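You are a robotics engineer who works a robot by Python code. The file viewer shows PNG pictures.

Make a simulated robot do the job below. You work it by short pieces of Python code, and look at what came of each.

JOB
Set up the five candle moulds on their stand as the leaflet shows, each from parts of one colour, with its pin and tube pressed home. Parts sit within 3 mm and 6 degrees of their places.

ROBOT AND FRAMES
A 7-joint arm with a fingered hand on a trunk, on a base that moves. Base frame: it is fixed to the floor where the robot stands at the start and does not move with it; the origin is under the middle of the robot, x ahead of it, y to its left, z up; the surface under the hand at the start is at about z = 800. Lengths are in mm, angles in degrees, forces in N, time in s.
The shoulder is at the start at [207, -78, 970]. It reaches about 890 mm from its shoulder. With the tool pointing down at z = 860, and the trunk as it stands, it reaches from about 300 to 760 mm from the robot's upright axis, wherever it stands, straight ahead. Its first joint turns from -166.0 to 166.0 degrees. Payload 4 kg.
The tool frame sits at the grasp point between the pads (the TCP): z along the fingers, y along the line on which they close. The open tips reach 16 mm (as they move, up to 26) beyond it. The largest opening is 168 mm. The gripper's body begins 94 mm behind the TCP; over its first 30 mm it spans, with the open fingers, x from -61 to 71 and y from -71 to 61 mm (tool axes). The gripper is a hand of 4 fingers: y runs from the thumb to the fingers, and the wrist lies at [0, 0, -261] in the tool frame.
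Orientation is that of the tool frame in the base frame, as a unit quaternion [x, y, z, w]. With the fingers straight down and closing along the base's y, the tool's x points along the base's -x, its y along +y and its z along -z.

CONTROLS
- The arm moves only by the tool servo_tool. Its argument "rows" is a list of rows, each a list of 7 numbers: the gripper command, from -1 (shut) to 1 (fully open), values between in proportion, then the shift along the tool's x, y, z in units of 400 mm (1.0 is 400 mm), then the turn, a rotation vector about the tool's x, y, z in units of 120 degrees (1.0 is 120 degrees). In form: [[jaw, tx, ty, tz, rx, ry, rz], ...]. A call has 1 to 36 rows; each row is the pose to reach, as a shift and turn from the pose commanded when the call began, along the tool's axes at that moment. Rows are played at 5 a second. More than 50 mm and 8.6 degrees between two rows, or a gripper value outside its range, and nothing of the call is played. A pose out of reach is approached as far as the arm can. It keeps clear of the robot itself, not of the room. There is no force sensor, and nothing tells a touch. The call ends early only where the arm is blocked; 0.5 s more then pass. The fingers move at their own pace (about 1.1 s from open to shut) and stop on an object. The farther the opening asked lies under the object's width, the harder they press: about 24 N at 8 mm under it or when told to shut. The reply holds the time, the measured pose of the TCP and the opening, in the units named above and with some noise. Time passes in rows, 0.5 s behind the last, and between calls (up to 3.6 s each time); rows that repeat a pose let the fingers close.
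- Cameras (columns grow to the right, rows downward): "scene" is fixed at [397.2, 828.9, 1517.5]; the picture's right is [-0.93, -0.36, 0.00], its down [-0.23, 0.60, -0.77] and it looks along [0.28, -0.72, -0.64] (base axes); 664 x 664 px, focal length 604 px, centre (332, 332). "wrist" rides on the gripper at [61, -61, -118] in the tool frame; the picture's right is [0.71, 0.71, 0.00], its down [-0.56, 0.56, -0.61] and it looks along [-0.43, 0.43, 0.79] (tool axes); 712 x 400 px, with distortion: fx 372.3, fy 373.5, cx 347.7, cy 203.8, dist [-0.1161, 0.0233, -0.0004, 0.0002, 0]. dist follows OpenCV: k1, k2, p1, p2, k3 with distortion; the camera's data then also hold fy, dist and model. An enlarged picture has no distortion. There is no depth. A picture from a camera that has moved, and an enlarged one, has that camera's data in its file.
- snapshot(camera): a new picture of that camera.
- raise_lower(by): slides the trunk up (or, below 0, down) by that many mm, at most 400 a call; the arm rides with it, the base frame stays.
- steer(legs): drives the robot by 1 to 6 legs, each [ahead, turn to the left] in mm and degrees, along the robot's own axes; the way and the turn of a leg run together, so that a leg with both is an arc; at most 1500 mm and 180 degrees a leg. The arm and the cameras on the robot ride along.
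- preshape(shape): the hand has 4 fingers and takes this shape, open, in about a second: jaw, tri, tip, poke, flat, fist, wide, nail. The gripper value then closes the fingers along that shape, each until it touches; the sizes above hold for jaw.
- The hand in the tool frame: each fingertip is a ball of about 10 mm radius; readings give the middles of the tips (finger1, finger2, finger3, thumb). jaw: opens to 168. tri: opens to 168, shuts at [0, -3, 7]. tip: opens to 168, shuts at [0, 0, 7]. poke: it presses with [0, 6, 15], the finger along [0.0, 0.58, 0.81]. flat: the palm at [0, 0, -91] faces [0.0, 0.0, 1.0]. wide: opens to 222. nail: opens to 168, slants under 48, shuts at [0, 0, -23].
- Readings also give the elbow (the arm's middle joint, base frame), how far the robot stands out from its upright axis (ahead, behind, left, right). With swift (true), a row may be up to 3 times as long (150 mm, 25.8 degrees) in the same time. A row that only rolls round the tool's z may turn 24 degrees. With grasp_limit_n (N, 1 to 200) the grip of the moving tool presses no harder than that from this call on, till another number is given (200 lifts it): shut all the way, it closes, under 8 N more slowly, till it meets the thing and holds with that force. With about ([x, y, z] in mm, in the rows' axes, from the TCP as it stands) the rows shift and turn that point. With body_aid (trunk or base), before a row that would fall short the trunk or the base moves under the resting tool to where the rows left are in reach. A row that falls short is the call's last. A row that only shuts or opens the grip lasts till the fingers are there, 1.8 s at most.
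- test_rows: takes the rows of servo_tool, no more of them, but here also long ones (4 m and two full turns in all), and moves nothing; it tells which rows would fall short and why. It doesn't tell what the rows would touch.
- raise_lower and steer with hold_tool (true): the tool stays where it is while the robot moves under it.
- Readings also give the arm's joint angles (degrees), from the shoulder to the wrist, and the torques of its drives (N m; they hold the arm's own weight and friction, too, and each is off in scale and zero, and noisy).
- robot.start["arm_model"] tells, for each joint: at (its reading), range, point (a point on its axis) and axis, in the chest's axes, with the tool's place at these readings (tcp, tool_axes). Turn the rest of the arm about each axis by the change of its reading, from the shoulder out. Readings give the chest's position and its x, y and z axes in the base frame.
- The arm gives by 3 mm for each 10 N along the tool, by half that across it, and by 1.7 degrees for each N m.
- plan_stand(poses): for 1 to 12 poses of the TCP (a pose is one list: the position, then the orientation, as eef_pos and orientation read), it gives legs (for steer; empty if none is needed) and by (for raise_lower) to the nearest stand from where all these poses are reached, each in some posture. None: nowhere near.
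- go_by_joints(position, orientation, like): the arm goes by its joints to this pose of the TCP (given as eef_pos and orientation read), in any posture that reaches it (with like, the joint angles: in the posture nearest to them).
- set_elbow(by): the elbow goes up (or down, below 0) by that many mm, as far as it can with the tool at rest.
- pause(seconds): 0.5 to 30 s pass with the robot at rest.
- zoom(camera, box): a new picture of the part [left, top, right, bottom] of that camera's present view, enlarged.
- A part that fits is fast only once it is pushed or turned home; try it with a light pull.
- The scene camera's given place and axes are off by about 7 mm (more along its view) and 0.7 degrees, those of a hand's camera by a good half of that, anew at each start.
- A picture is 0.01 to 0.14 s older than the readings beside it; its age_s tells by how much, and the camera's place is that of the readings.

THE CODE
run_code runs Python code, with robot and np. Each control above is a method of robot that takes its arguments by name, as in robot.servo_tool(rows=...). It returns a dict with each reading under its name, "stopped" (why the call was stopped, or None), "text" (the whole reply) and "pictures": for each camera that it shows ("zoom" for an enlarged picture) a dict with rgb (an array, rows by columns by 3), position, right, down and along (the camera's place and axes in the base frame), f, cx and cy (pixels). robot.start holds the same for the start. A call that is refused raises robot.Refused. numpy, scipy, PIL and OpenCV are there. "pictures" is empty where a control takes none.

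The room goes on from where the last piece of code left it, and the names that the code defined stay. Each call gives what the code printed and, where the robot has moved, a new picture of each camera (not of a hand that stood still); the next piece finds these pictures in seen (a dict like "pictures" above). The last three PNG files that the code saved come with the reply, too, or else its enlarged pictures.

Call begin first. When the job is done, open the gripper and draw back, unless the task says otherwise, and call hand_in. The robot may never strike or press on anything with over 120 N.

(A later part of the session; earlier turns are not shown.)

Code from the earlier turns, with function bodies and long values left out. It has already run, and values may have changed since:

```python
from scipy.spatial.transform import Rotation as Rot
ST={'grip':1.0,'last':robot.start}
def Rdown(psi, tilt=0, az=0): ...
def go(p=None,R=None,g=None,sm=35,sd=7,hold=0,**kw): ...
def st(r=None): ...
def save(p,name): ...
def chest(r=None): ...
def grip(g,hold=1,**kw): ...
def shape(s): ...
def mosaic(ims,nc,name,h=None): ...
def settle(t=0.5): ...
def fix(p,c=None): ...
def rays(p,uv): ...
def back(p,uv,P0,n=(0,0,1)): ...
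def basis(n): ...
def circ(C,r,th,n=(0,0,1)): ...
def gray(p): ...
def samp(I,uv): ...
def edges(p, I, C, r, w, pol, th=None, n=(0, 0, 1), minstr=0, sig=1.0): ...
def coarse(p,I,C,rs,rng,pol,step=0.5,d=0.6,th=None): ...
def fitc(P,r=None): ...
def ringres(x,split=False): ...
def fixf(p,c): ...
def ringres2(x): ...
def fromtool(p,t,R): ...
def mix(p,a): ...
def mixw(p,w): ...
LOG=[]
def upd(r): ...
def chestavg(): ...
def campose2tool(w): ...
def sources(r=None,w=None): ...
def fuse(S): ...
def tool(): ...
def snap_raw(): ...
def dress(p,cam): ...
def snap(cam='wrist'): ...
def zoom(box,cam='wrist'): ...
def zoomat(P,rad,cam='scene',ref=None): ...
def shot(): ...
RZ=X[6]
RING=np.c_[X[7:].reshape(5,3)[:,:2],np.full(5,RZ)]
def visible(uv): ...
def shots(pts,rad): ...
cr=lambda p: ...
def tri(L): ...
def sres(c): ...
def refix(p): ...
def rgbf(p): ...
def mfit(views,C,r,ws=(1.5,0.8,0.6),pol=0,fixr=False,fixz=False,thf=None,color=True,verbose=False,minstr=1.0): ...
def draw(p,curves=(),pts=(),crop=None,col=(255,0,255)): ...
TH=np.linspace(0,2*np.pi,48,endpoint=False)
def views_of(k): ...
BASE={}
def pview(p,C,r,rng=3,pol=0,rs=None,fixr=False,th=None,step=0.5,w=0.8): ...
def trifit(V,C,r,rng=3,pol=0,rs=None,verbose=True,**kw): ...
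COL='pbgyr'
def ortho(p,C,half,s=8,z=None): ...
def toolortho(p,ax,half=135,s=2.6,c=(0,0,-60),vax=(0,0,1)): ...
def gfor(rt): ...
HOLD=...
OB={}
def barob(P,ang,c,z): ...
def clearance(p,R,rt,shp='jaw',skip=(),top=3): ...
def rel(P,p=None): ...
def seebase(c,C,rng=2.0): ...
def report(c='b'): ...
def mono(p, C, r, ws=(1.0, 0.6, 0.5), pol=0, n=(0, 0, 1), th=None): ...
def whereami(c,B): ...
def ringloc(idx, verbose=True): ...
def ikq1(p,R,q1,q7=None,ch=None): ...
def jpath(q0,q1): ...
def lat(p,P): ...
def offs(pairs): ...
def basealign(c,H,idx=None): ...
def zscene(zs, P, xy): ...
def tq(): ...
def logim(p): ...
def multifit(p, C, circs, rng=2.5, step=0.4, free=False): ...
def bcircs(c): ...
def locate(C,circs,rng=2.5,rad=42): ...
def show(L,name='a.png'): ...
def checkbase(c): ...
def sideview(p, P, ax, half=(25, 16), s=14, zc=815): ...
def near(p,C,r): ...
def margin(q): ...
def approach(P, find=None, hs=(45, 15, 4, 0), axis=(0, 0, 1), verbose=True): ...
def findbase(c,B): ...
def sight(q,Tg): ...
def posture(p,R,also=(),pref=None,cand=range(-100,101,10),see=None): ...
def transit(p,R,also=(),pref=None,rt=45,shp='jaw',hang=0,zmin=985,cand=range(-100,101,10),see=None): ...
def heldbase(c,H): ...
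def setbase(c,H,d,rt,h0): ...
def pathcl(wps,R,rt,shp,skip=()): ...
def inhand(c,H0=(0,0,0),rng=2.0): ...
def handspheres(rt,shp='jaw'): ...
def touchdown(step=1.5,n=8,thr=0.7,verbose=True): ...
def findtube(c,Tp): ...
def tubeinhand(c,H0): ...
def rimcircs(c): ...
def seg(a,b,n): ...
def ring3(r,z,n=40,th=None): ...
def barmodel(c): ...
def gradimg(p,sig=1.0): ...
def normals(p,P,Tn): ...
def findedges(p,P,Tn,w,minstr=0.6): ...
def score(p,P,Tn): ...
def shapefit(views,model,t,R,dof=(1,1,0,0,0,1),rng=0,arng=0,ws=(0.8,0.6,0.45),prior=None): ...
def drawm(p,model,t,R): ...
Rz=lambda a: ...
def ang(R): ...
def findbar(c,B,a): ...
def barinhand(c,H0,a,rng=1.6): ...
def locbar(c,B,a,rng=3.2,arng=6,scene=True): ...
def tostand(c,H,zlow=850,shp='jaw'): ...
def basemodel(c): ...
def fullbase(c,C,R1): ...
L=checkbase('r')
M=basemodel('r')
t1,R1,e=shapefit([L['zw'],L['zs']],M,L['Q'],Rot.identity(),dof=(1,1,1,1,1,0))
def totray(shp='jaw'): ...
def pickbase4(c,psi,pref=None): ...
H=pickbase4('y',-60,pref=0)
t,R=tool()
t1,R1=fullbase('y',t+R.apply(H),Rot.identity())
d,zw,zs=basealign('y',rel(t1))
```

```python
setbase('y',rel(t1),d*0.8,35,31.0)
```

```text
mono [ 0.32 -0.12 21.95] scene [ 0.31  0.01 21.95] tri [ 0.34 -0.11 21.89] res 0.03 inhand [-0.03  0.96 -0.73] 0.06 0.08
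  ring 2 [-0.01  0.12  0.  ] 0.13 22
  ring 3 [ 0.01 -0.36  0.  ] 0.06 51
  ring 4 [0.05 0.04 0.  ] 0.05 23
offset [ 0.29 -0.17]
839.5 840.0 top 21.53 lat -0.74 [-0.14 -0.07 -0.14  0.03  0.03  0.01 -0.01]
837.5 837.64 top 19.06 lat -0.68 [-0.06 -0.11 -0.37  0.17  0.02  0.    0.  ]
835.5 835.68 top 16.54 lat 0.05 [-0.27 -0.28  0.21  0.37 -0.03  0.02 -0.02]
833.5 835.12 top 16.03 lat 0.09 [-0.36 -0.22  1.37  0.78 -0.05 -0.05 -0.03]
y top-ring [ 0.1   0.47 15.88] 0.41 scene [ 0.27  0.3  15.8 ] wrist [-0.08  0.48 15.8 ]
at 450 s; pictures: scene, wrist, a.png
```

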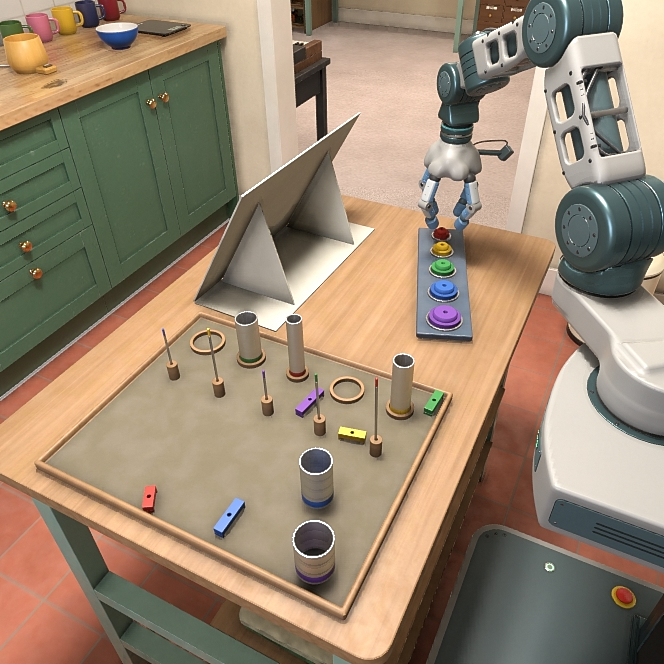

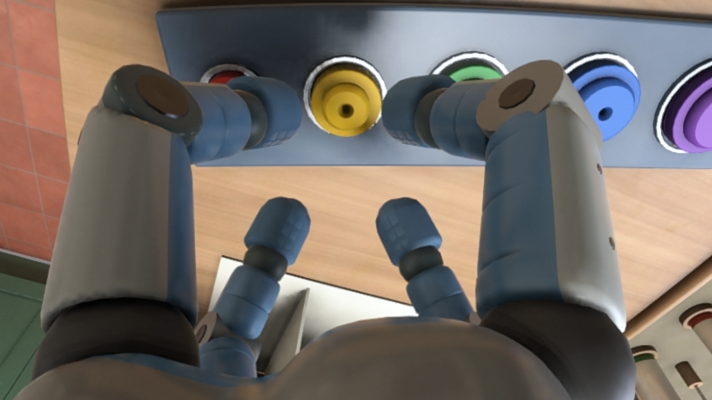

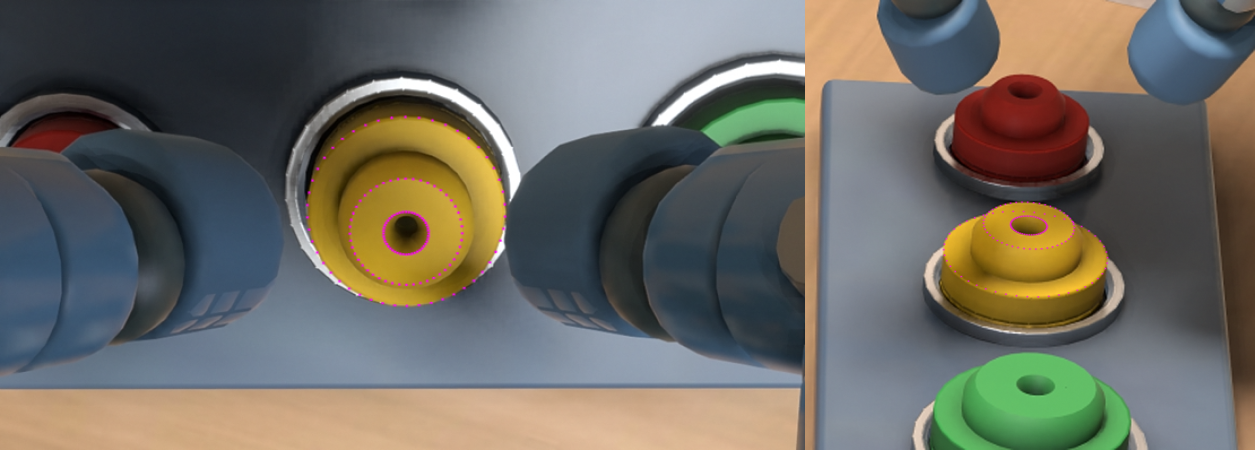

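```python
def cylmodel(r,z0,z1,n=40):
    def m(p,t,R):
        v=R.inv().apply(p['position']-t); d=np.hypot(v[0],v[1]); a=np.arctan2(v[1],v[0]); b=np.arccos(min(r/d,1))
        return np.concatenate([seg([r*np.cos(a+s*b),r*np.sin(a+s*b),z0],[r*np.cos(a+s*b),r*np.sin(a+s*b),z1],n) for s in(1,-1)])
    return m
PL={c:88+15*i for i,c in enumerate(COL)}
gone=[]
for c in COL:
    PG=np.r_[HOLD[c],894+15*COL.index(c)-30+6.5]
    print(c,sorted([(clearance(PG,Rdown(ps),20,'tip2',skip=['pin_'+c],top=1)[0],ps) for ps in range(-180,60,15)])[::-1][:6])
# scene-only look at the pins
ims=[]
for c in COL:
    Tp=np.r_[HOLD[c],894+15*COL.index(c)]; z=zoomat(Tp-[0,0,(Tp[2]-830)/2],60); m=cylmodel(2.0,-2,-(Tp[2]-840))
    t,R,e=shapefit([z],m,Tp,Rot.identity(),dof=(1,1,0,1,1,0),rng=2.4); print(c,t-Tp,R.apply([0,0,1]),e); ims.append(drawm(z,m,t,R)[:,182:482])
mosaic(ims,5,'a.png')
```

```text
p [((17.4, 'hold_p'), 45), ((17.4, 'hold_p'), 30), ((17.4, 'hold_p'), -135), ((17.4, 'hold_p'), -150), ((14.5, 'tube_g'), -30), ((13.6, 'pin_y'), 15)]
b [((31.8, 'hold_b'), -45), ((31.8, 'hold_b'), -60), ((23.5, 'pin_y'), -75), ((21.2, 'pin_y'), -30), ((18.1, 'pin_y'), -105), ((16.1, 'pin_y'), -90)]
g [((20.1, 'pin_r'), -30), ((18.2, 'pin_r'), -105), ((17.0, 'tube_y'), -120), ((14.0, 'pin_r'), 15), ((14.0, 'pin_r'), -165), ((13.9, 'tube_b'), -90)]
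y [((46.7, 'pin_b'), -45), ((26.8, 'tube_g'), -60), ((24.6, 'pin_b'), -30), ((16.3, 'tube_g'), -120), ((15.7, 'pin_b'), 15), ((15.7, 'pin_b'), -165)]
r [((45.5, 'pin_g'), -45), ((39.3, 'pin_g'), 30), ((39.3, 'pin_g'), -150), ((34.7, 'tube_y'), -60), ((33.2, 'tube_b'), 45), ((33.2, 'tube_b'), -135)]
p [ 19.05 -29.84   0.  ] [ 0.05 -0.08  1.  ] 0.022544999041110524
b [ 45.12 -45.9    0.  ] [ 0.03 -0.03  1.  ] 0.05008746036838853
g [ 14.23 -27.42   0.  ] [ 0.12 -0.21  0.97] 0.03919011287137524
y [ 21.56 -26.34   0.  ] [-0.  0.  1.] 0.00849207084232084
r [  8.74 -26.54   0.  ] [ 0.04 -0.05  1.  ] 0.02287213090419776
at 450 s; pictures: a.png
```

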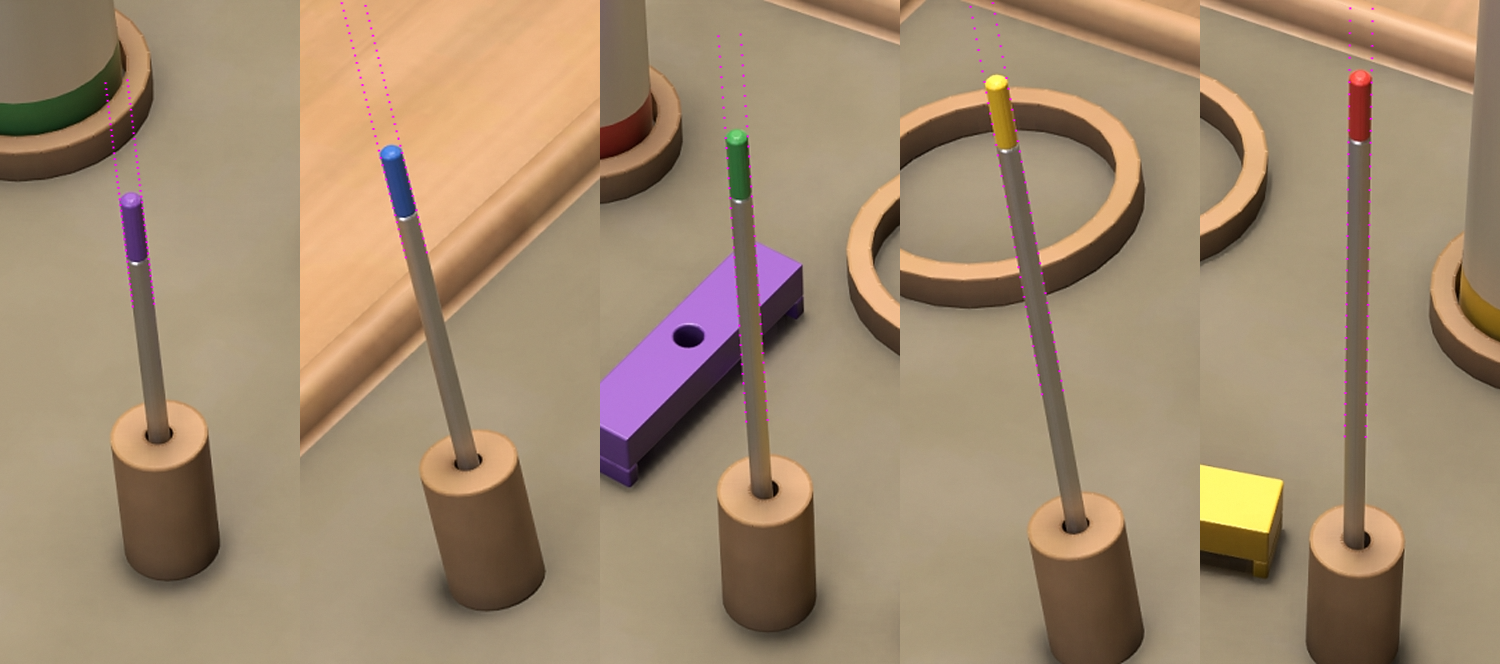

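```python
OB['base_y']=[(*RING[3][:2],20,827),(*RING[3][:2],14,835)]
totray(); shape('tip'); r=grip(gfor(21),2); print(r['fingertips'])
c='r'; Tp=np.r_[HOLD[c],954.]; Rg=Rdown(-45); PG=Tp-[0,0,23.5]
transit([*PG[:2],1030],Rg,[(PG,Rg)],pref=30,shp='tip',see=Tp);st()
go([*PG[:2],985],sm=15,hold=1)
def locpin(c,Tp,R0=Rot.identity(),zlow=840,rng=2.4):
    mid=Tp-R0.apply([0,0,(Tp[2]-zlow)/2]); h=(Tp[2]-zlow)/2
    V=[zoomat(Tp-R0.apply([0,0,h*0.7]),max(35,h*0.8),'wrist'),zoomat(mid,max(55,h+5))]; m=cylmodel(2.0,-2,-(Tp[2]-zlow))
    t,R,e=shapefit(V,m,Tp,R0,dof=(1,1,0,1,1,0),rng=rng,ws=(1.2,0.9,0.6,0.45)); mosaic([drawm(v,m,t,R) for v in V],2,'a.png',h=600); print(c,'tip',t,'axis',np.degrees(R.apply([0,0,1])[:2]),round(e,2)); return t,R,V
t,R,V=locpin(c,Tp+[-0.5,0.5,0])
```

```text
posture [array([ 50., -62.,  -7., 119.,   0.,  69., -43.])] 6 path [ 596.45 -290.29 1031.64    0.  ] [ 650.21   60.   1044.98    0.2 ] (114.2, 'leaf') None
[[123.7, 0.2, -13.7], [-0.5, 21.4, 6.4], [-123.6, -0.4, -12.7], [-0.1, -20.6, 7.0]]
posture [array([  50., -100.,    6.,  106.,    0.,   68.,   -0.]), array([  50., -100.,   15.,  116.,    0.,   49.,   -0.])] 10 path [ 562.6    60.27 1030.      0.  ] [ 604.79  266.5  1040.44    0.  ] (68.4, 'pin_r') 116
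pos [ 562.8  265.9 1029.9] err [ 0.2 -0.6 -0.1] angerr [ 0.17 -0.19  0.08] gap 21.4 q [51.7, -101.2, 6.5, 105.1, 0.1, 68.3, -0.5] base [168.2, 163.9, -5.2] trunk [-589.0, 1.0] t 460.1
r tip [563.28 265.07 954.  ] axis [ 1.35 -0.08] 0.07
at 461 s; pictures: scene, wrist, a.png
```

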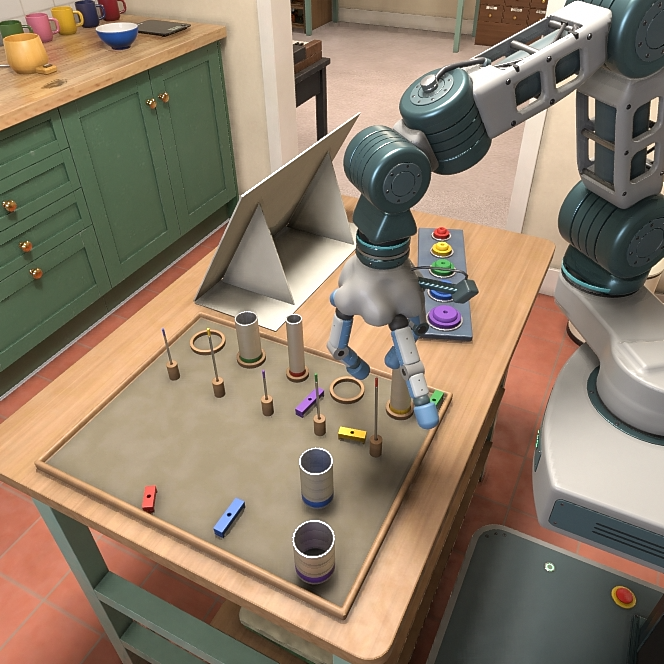

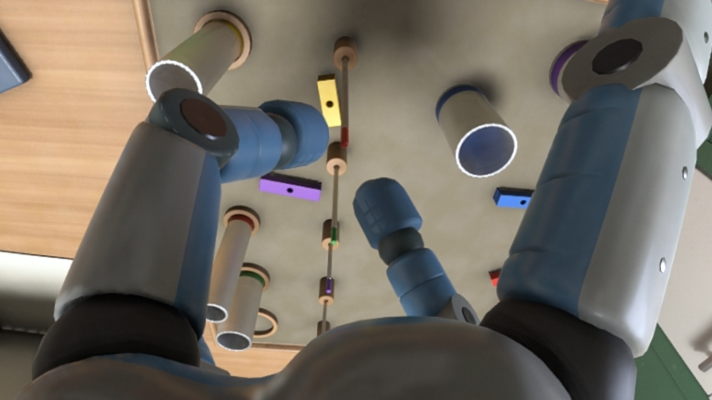

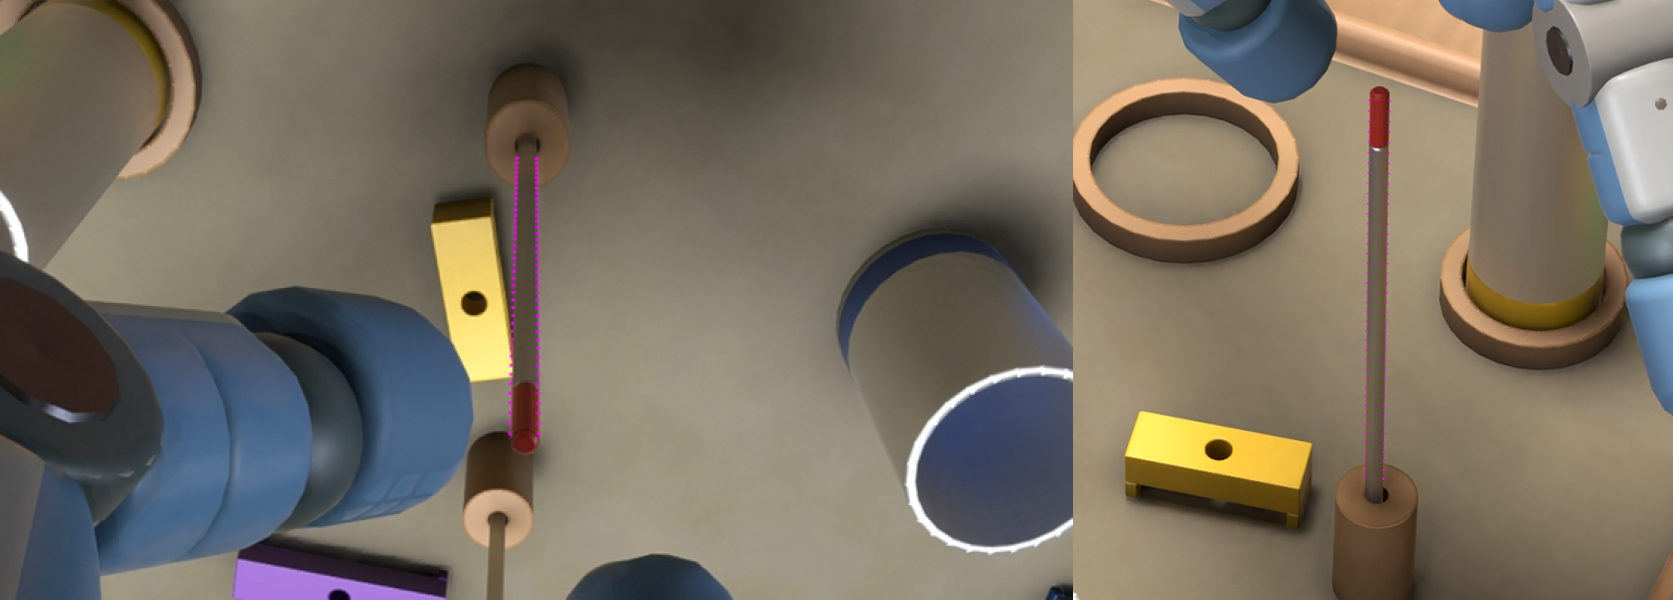

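```python
def pinat(t,R,z): a=R.apply([0,0,1]); return t+a*(z-t[2])/a[2]
def pinrel(t,R,V):
    tt,RT=V[0]['tool']; a=RT.inv().apply(R.apply([0,0,1])); o=RT.inv().apply(t-tt); return o+a*(6.5-o[2])/a[2],o,a
C=pinat(t,R,924); tt,_=tool(); go(ST['cmd'][0]+(C+[0,0,6.5]-tt),sm=10,hold=1)
for k in range(2):
    t,R,V=locpin(c,t,R,rng=1.2); x,o,a=pinrel(t,R,V); print(x,o,a)
    if np.linalg.norm(x[:2])<0.5: break
    go(ST['cmd'][0]+Rg.apply([x[0],x[1],0])*0.8,hold=1)
r=grip(-1,4,grasp_limit_n=12); print(r['finger_gap'],r['fingertips'])
t,R,V=locpin(c,t,R,rng=1.2); print(pinrel(t,R,V))
```

```text
r tip [563.36 265.03 954.  ] axis [ 1.35 -0.09] 0.07
[-0.65 -0.86  6.5 ] [ -1.2   -0.34 -22.77] [-0.02  0.02 -1.  ]
r tip [563.23 265.43 954.  ] axis [ 1.38 -0.2 ] 0.07
[ 0.01 -0.22  6.5 ] [ -0.56   0.32 -22.28] [-0.02  0.02 -1.  ]
0.5 [[108.7, -0.3, -0.5], [0.0, 10.9, 7.6], [-110.6, 0.0, -1.1], [-0.5, -8.0, 7.6]]
r tip [563.84 268.17 954.  ] axis [1.77 0.87] 0.07
(array([1.47, 1.6 , 6.5 ]), array([  1.13,   2.66, -22.27]), array([-0.01,  0.04, -1.  ]))
at 465 s; pictures: scene, wrist, a.png
```

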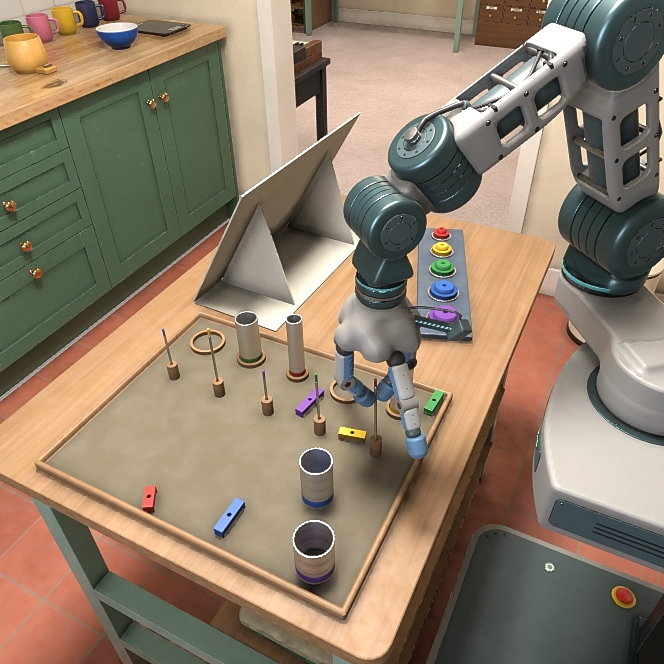

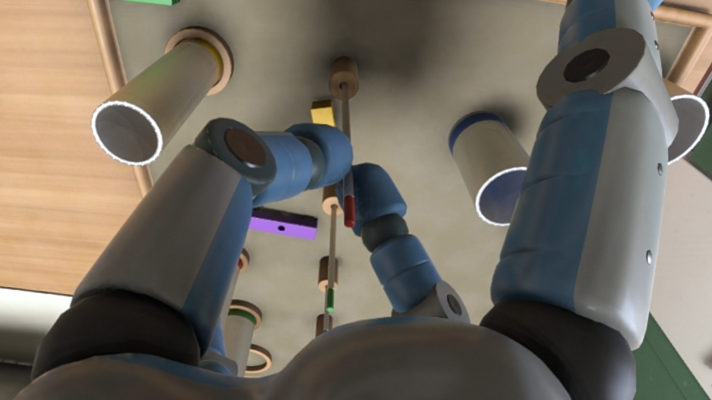

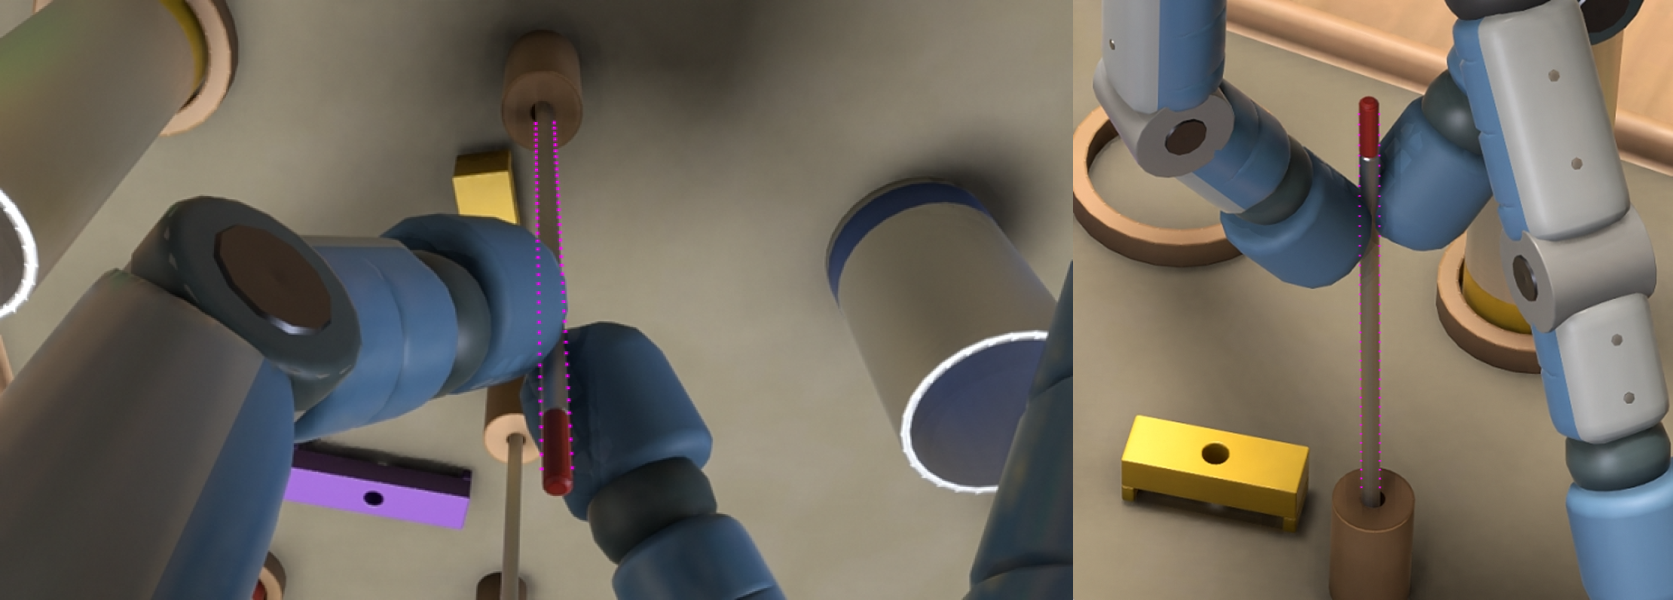

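```python
a=R.apply([0,0,1]); t0=tq()
r=go(ST['cmd'][0]+a*10,sm=3,hold=1); print(r['finger_gap'],r['fingertips'],tq()-t0)
r=go(ST['cmd'][0]+a*40,sm=5,hold=1); print(r['finger_gap'],r['fingertips'],tq()-t0)
t,R,V=locpin(c,t+a*50,R,zlow=862,rng=2.4); print(pinrel(t,R,V))
mosaic([sideview(V[1],pinat(t,R,860),-lat(V[1],t),half=(12,20),zc=860,s=12),sideview(V[1],t,-lat(V[1],t),half=(12,20),zc=995,s=12),zoomat(pinat(t,R,858),25,'wrist')],3,'b.png')
```

```text
0.5 [[100.0, -0.5, 3.7], [0.0, 10.9, 7.6], [-101.1, -0.5, 2.7], [-0.5, -8.0, 7.6]] [ 0.59  0.05  0.06  0.07 -0.01 -0.03 -0.02]
0.5 [[100.0, -0.5, 3.7], [0.0, 10.9, 7.6], [-101.1, -0.5, 2.7], [-0.5, -8.0, 7.6]] [-0.45  0.13  0.64 -0.46  0.    0.07 -0.01]
r tip [ 568.83  268.66 1003.97] axis [ 2.62 -0.94] 0.08
(array([-0.22,  3.41,  6.5 ]), array([ -1.55,   4.17, -23.44]), array([-0.04,  0.03, -1.  ]))
at 468 s; pictures: scene, wrist, a.png, b.png
```

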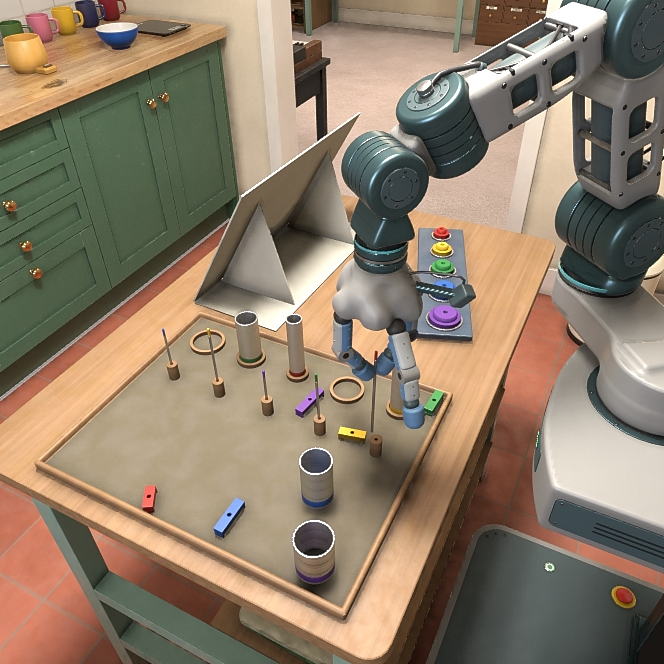

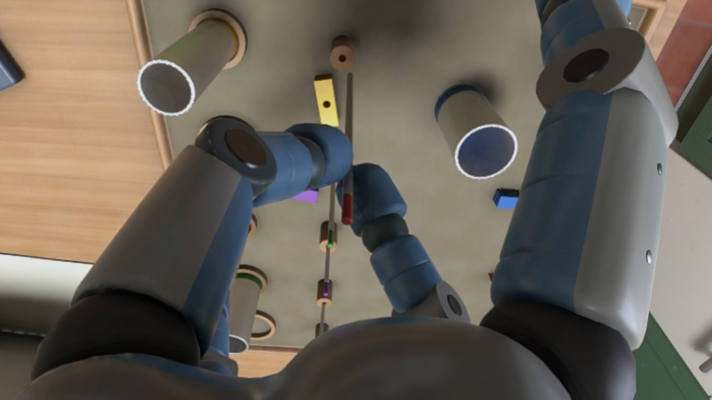

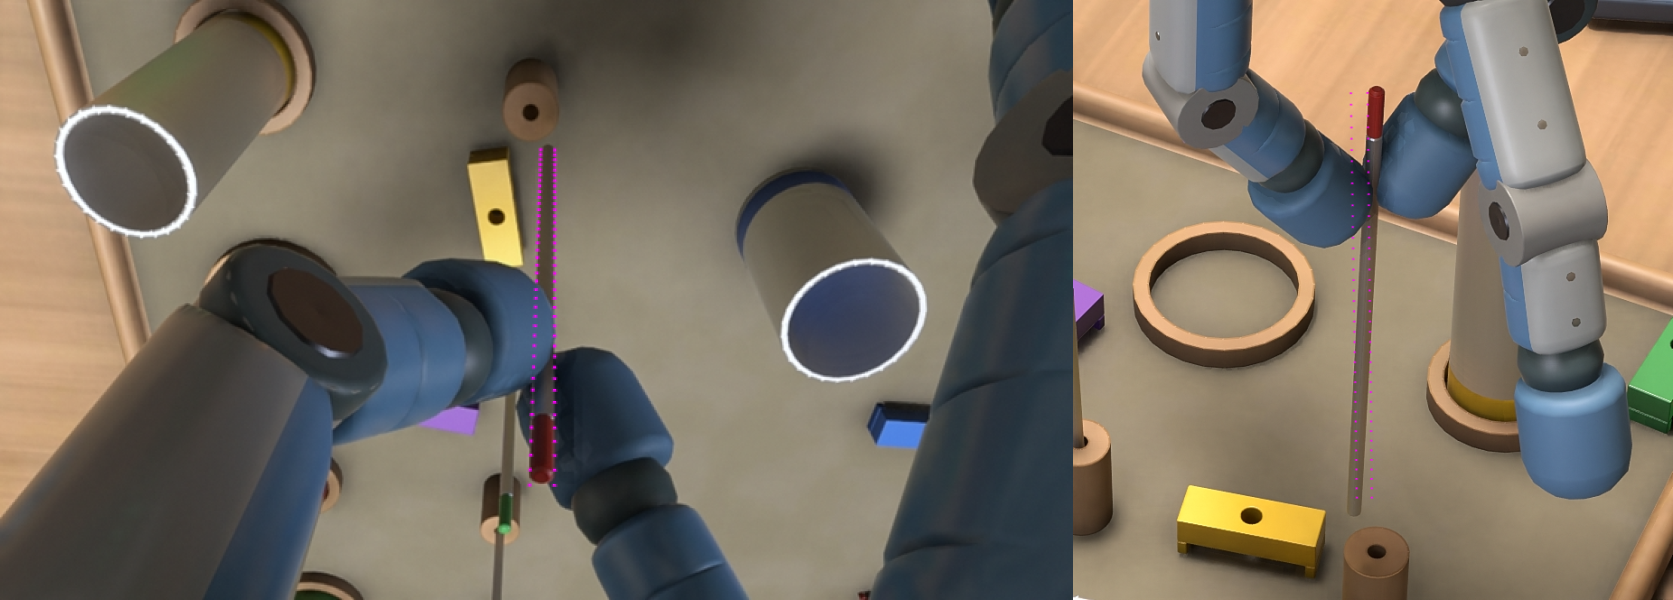

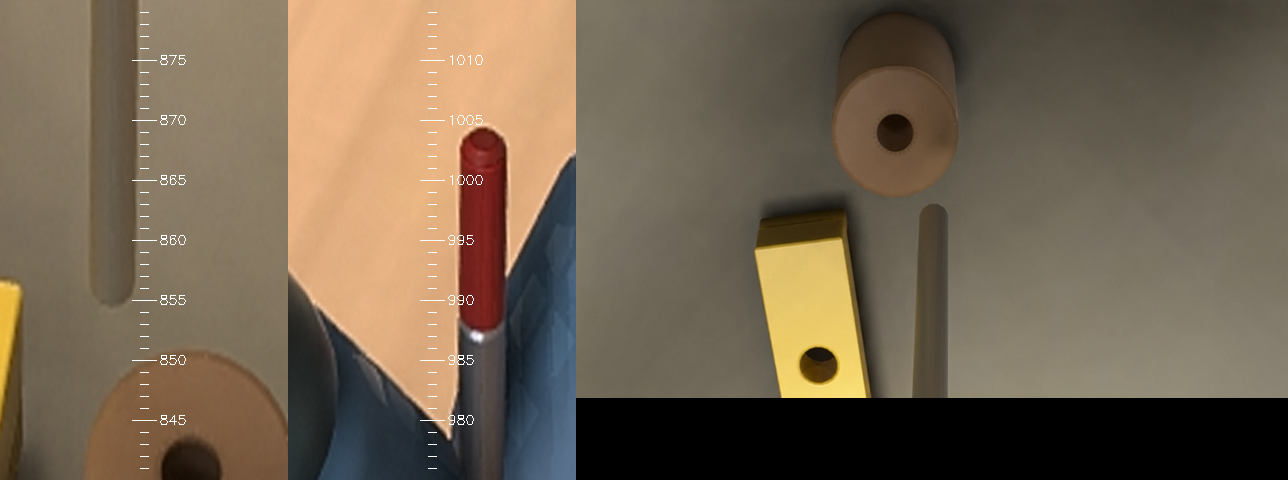

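```python
def axisR(a):
    a=np.array(a,float);a/=np.linalg.norm(a); v=np.cross([0,0,1],a); s=np.linalg.norm(v)
    return Rot.identity() if s<1e-9 else Rot.from_rotvec(v/s*np.arctan2(s,a[2]))
def cylsearch(V,r,top,bot,rt=4,rb=10,step=0.3):
    # each view: best sideways shifts of both ends; returns the two end points
    top=np.array(top,float);bot=np.array(bot,float); A=[];bt=[];bb=[]
    for p in V:
        l=np.r_[lat(p,(top+bot)/2),0]; s=np.linspace(0,1,40); ax=(top-bot)/np.linalg.norm(top-bot)
        g=np.arange(-max(rt,rb)-r-2,max(rt,rb)+r+2,0.1); P=(top+(bot-top)*s[:,None])[:,None]+g[None,:,None]*l
        Sc=score(p,P.reshape(-1,3),np.tile(ax,(P.shape[0]*P.shape[1],1))).reshape(P.shape[:2])
        dt=np.arange(-rt,rt+.01,step); db=np.arange(-rb,rb+.01,step); o=dt[:,None,None]*(1-s)+db[None,:,None]*s
        d=np.linalg.norm((top+bot)[:2]/2-p['position'][:2]); rr=r*d/np.sqrt(d*d-r*r)
        ix=lambda x:np.clip(np.round((x-g[0])/0.1).astype(int),0,len(g)-1); I=np.arange(40)
        a,b=Sc[I,ix(o-rr)],Sc[I,ix(o+rr)]; S=(a+b+2*np.minimum(a,b)).mean(2); i,j=np.unravel_index(S.argmax(),S.shape)
        A.append(l[:2]);bt.append(dt[i]);bb.append(db[j])
    return top+np.r_[np.linalg.lstsq(A,bt,rcond=None)[0],0],bot+np.r_[np.linalg.lstsq(A,bb,rcond=None)[0],0]
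def locpin(c,Tp,R0=Rot.identity(),zlow=840,rt=3,rb=3,name='a.png'):
    h=(Tp[2]-zlow)/2; mid=Tp-R0.apply([0,0,h])
    V=[zoomat(Tp-R0.apply([0,0,h*0.7]),max(35,h*0.8),'wrist'),zoomat(mid,max(55,h+5))]; m=cylmodel(2.0,-2,-2*h)
    a,b=cylsearch(V,2.0,Tp-R0.apply([0,0,2]),Tp-R0.apply([0,0,2*h]),rt,rb); R0=axisR(a-b); Tp=a+R0.apply([0,0,2])
    t,R,e=shapefit(V,m,Tp,R0,dof=(1,1,0,1,1,0),ws=(0.7,0.55,0.45)); mosaic([drawm(v,m,t,R) for v in V],2,name,h=600); print(c,'tip',t,'axis',np.degrees(R.apply([0,0,1])[:2]),round(e,2)); return t,R,V
t,R,V=locpin(c,np.array([565,268,1003.5]),Rot.identity(),zlow=860,rt=5,rb=10); print(pinrel(t,R,V))
settle(2); t,R,V=locpin(c,t,R,zlow=860); print(pinrel(t,R,V))
```

```text
r tip [ 564.44  268.61 1003.5 ] axis [-0.26 -0.87] 0.06
(array([1.76, 1.31, 6.5 ]), array([  1.53,   1.03, -22.99]), array([-0.01, -0.01, -1.  ]))
r tip [ 564.55  268.41 1003.5 ] axis [-0.18 -0.84] 0.06
(array([1.7 , 1.43, 6.5 ]), array([  1.43,   1.17, -23.05]), array([-0.01, -0.01, -1.  ]))
at 470 s; pictures: scene, wrist, a.png
```

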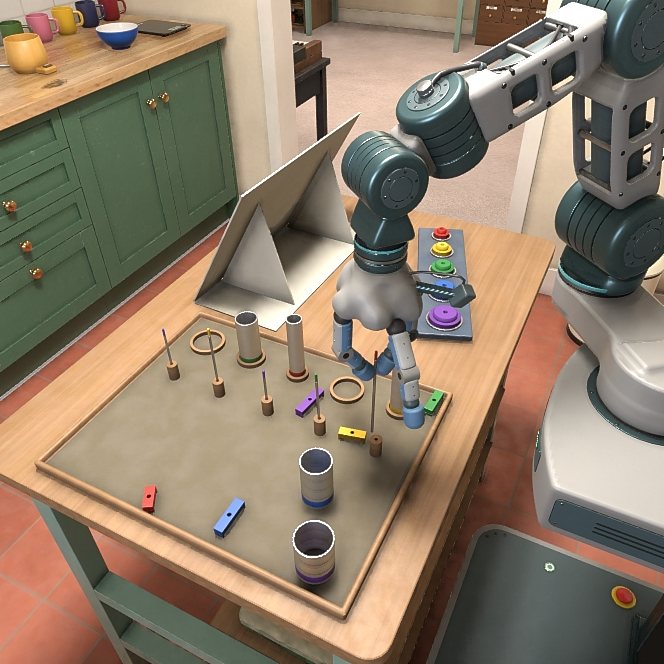

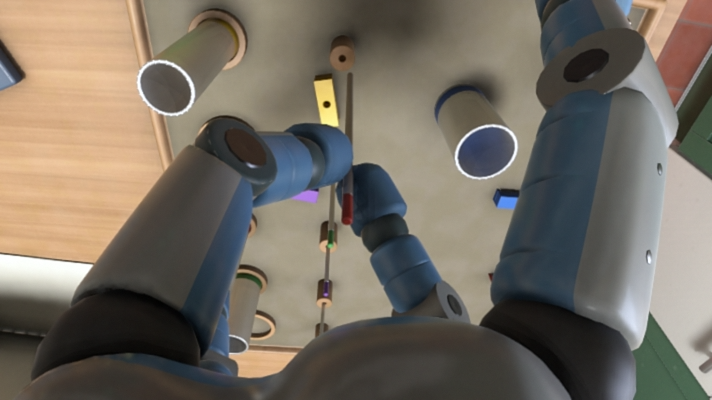

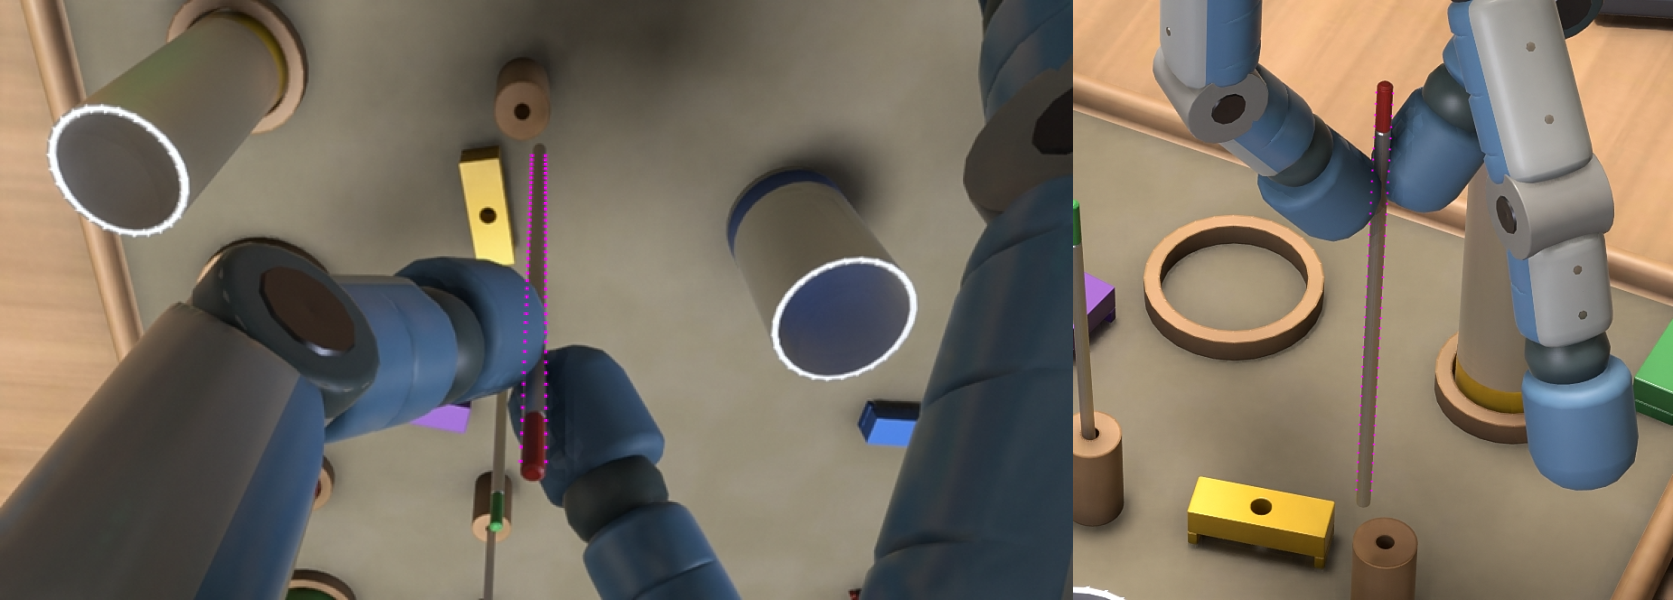

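```python
x,PO,PA=pinrel(t,R,V); OB['pin_r']=[]
ZB=RZ+15.8
def pinpose(): 
    tt,RT=tool(); return tt+RT.apply(PO),axisR(RT.apply(PA))
def pinalign(c,name='a.png'):
    global PO,PA
    i=COL.index(c); Tp,R0=pinpose(); L=PL[c]; zlow=max(Tp[2]-L+3,ZB+4)
    t,R,V=locpin(c,Tp,R0,zlow=zlow,rt=2.5,rb=5,name=name); x,PO,PA=pinrel(t,R,V)
    Bt=t-R.apply([0,0,L]); C=np.r_[RING[i][:2],ZB]
    zw=zoomat(C+[0,0,8],28,'wrist'); zs=zoomat(C+[0,0,10],45); cs=bcircs(c); a,ea=multifit(zw,C,cs,2.0); b,eb=multifit(zs,C,cs,2.0)
    # refit the low end in the close pictures
    m=cylmodel(2.0,-(t[2]-zlow),-(t[2]-zlow)+28,30); t2,R2,e=shapefit([zw,zs],m,t,R,dof=(1,1,0,0,0,0),ws=(0.6,0.45)); Bt=t2-R.apply([0,0,L])
    Q=Bt if Bt[2]>ZB else pinat(t2,R,ZB); d=offs([(zw,Q,a),(zs,Q,b)])
    print('  end',Bt-C,'hole w',(a-C)[:2],'s',(b-C)[:2],'offset',d,round(e,2),round(ea,2),round(eb,2))
    mosaic([draw(p,[circ(q+[0,0,dz],r,TH) for r,dz in cs]+[t2+R.apply(m(p,t2,R)[:,:3]),circ(Bt,2,TH[::4])]) for p,q in((zw,a),(zs,b))],2,'b.png',h=600)
    return d,Bt[2]-ZB,R.apply([0,0,1])
def pintostand(c,psi=-30):
    i=COL.index(c); L=PL[c]; hang=L+PO[2]
    go(ST['cmd'][0]*[1,1,0]+[0,0,965+hang],sm=20)
    transit([590,40,965+hang],Rdown(-40),pref=50,shp='tip2')
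    Rp=Rdown(psi); Rp=axisR(Rp.apply(PA)).inv()*Rp; Pp=np.r_[RING[i][:2],ZB+8+L]-Rp.apply(PO); print(clearance(Pp-[0,0,28],Rp,20,'tip2'))
    transit(Pp+[0,0,max(55,1005-Pp[2])],Rp,[(Pp-[0,0,30],Rp)],see=RING[i]+[0,0,60],shp='tip2'); go(Pp,sm=12,hold=1); st()
pintostand('r'); d,h,a=pinalign('r')
```

```text
posture [array([ 40., -44., -17., 117.,   0.,  79., -51.])] 4 path [ 563.76   40.   1089.95    0.  ] [ 605.34  265.97 1093.37    0.2 ] (152.4, 'leaf') None
[(84.4, 'leaf'), (86.4, 'base_r'), (94.7, 'base_y')]
posture [array([  40.,   10.,   39.,   59.,    2.,   81., -117.]), array([  40.,   10.,   42.,   71.,    1.,   67., -116.])] 1 path [ 589.89 -354.26 1023.31    0.16] [ 673.24   39.24 1095.89    0.72] (39.2, 'leaf') 110
pos [ 614.8 -354.5  968.8] err [-0.07 -0.24  0.49] angerr [ 0.08  0.11 -0.02] gap 0.5 q [39.8, 10.7, 40.4, 67.3, 0.8, 71.7, -116.2] base [168.3, 163.9, -5.2] trunk [-589.0, 1.0] t 478.1
r tip [ 615.19 -350.64  992.01] axis [ 0.84 -0.76] 0.09
  end [-1.45  3.56  8.7 ] hole w [ 0.08 -0.62] s [0.15 0.08] offset [-1.72  4.13] 0.16 0.03 0.05
at 478 s; pictures: scene, wrist, a.png, b.png
```

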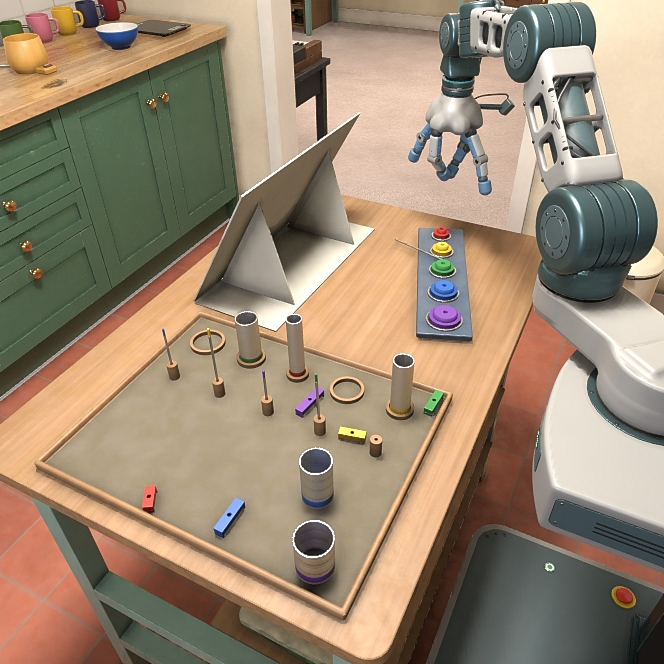

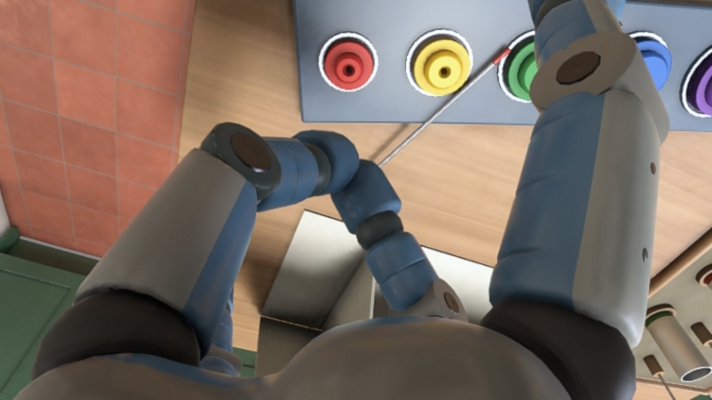

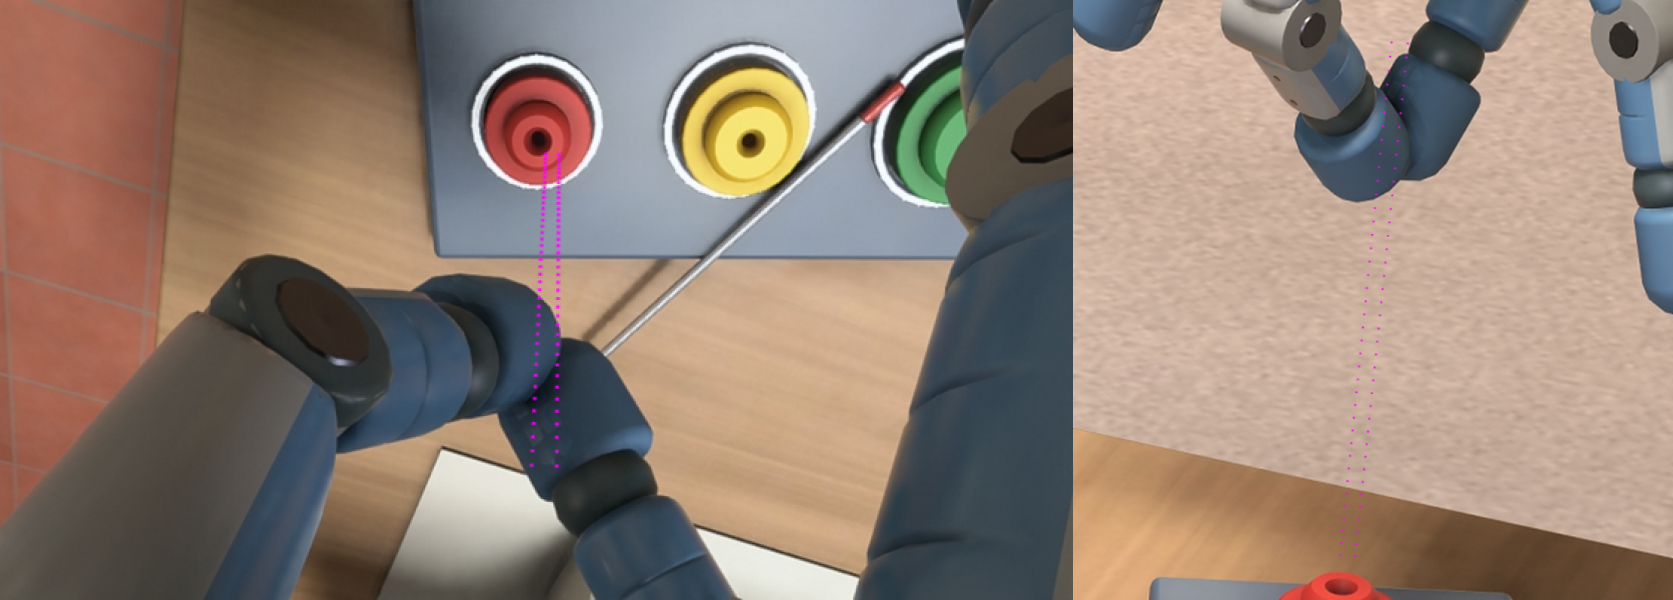

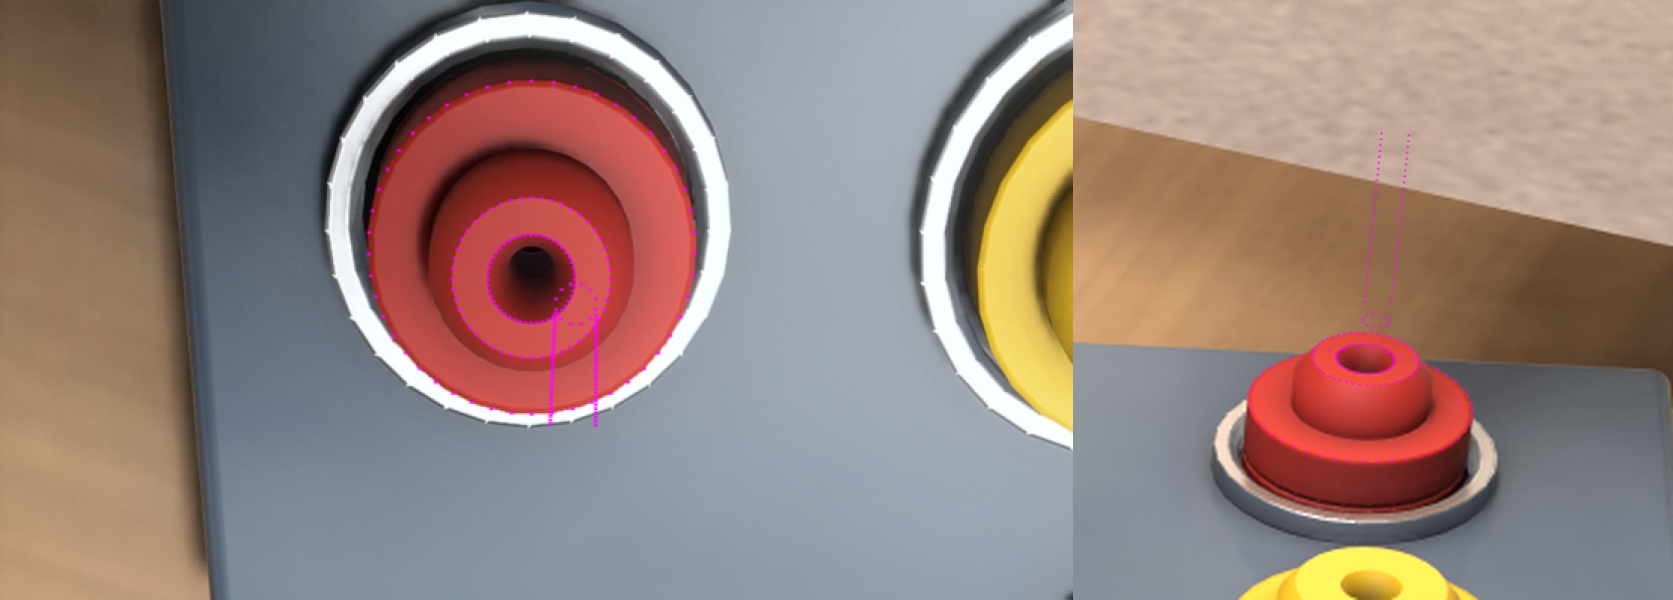

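```python
for e in LOG[-7:]: print(e['time'],e['eef_pos'],e['finger_gap'],e['fingertips'])
r=grip(gfor(45),2)
go(ST['cmd'][0]+[20,50,0],Rdown(-30),hold=1)
C=np.array([640,-275,820.]); zw=zoomat(C,60,'wrist'); zs=zoomat(C,95); save(zw,'a.png'); save(zs,'b.png')
```

```text
466.5 [563.7, 265.1, 940.6] 0.5 [[100.0, -0.5, 3.7], [0.0, 10.9, 7.6], [-101.1, -0.5, 2.7], [-0.5, -8.0, 7.6]]
468.4 [564.5, 266.8, 980.4] 0.5 [[100.0, -0.5, 3.7], [0.0, 10.9, 7.6], [-101.1, -0.5, 2.7], [-0.5, -8.0, 7.6]]
470.4 [564.4, 266.8, 980.3] 0.5 [[100.0, -0.5, 3.7], [0.0, 10.9, 7.6], [-101.1, -0.5, 2.7], [-0.5, -8.0, 7.6]]
471.9 [564.3, 267.2, 1089.7] 0.5 [[100.0, -0.5, 3.7], [0.0, 10.9, 7.6], [-99.7, 0.0, 3.9], [-0.5, -8.0, 7.6]]
474.2 [589.2, 40.2, 1089.7] 0.5 [[97.6, -0.1, 4.8], [0.0, 10.9, 7.6], [-99.4, 0.0, 4.1], [-0.5, -8.0, 7.6]]
476.4 [615.6, -354.5, 1023.0] 0.5 [[97.6, -0.1, 4.8], [0.2, 5.8, 5.3], [-98.4, 0.0, 4.9], [0.3, -4.3, 5.8]]
478.1 [614.8, -354.5, 968.8] 0.5 [[97.6, -0.1, 4.8], [0.2, 5.8, 5.3], [-98.4, 0.0, 4.9], [0.3, -4.3, 5.8]]
at 481 s; pictures: scene, wrist, a.png, b.png
```

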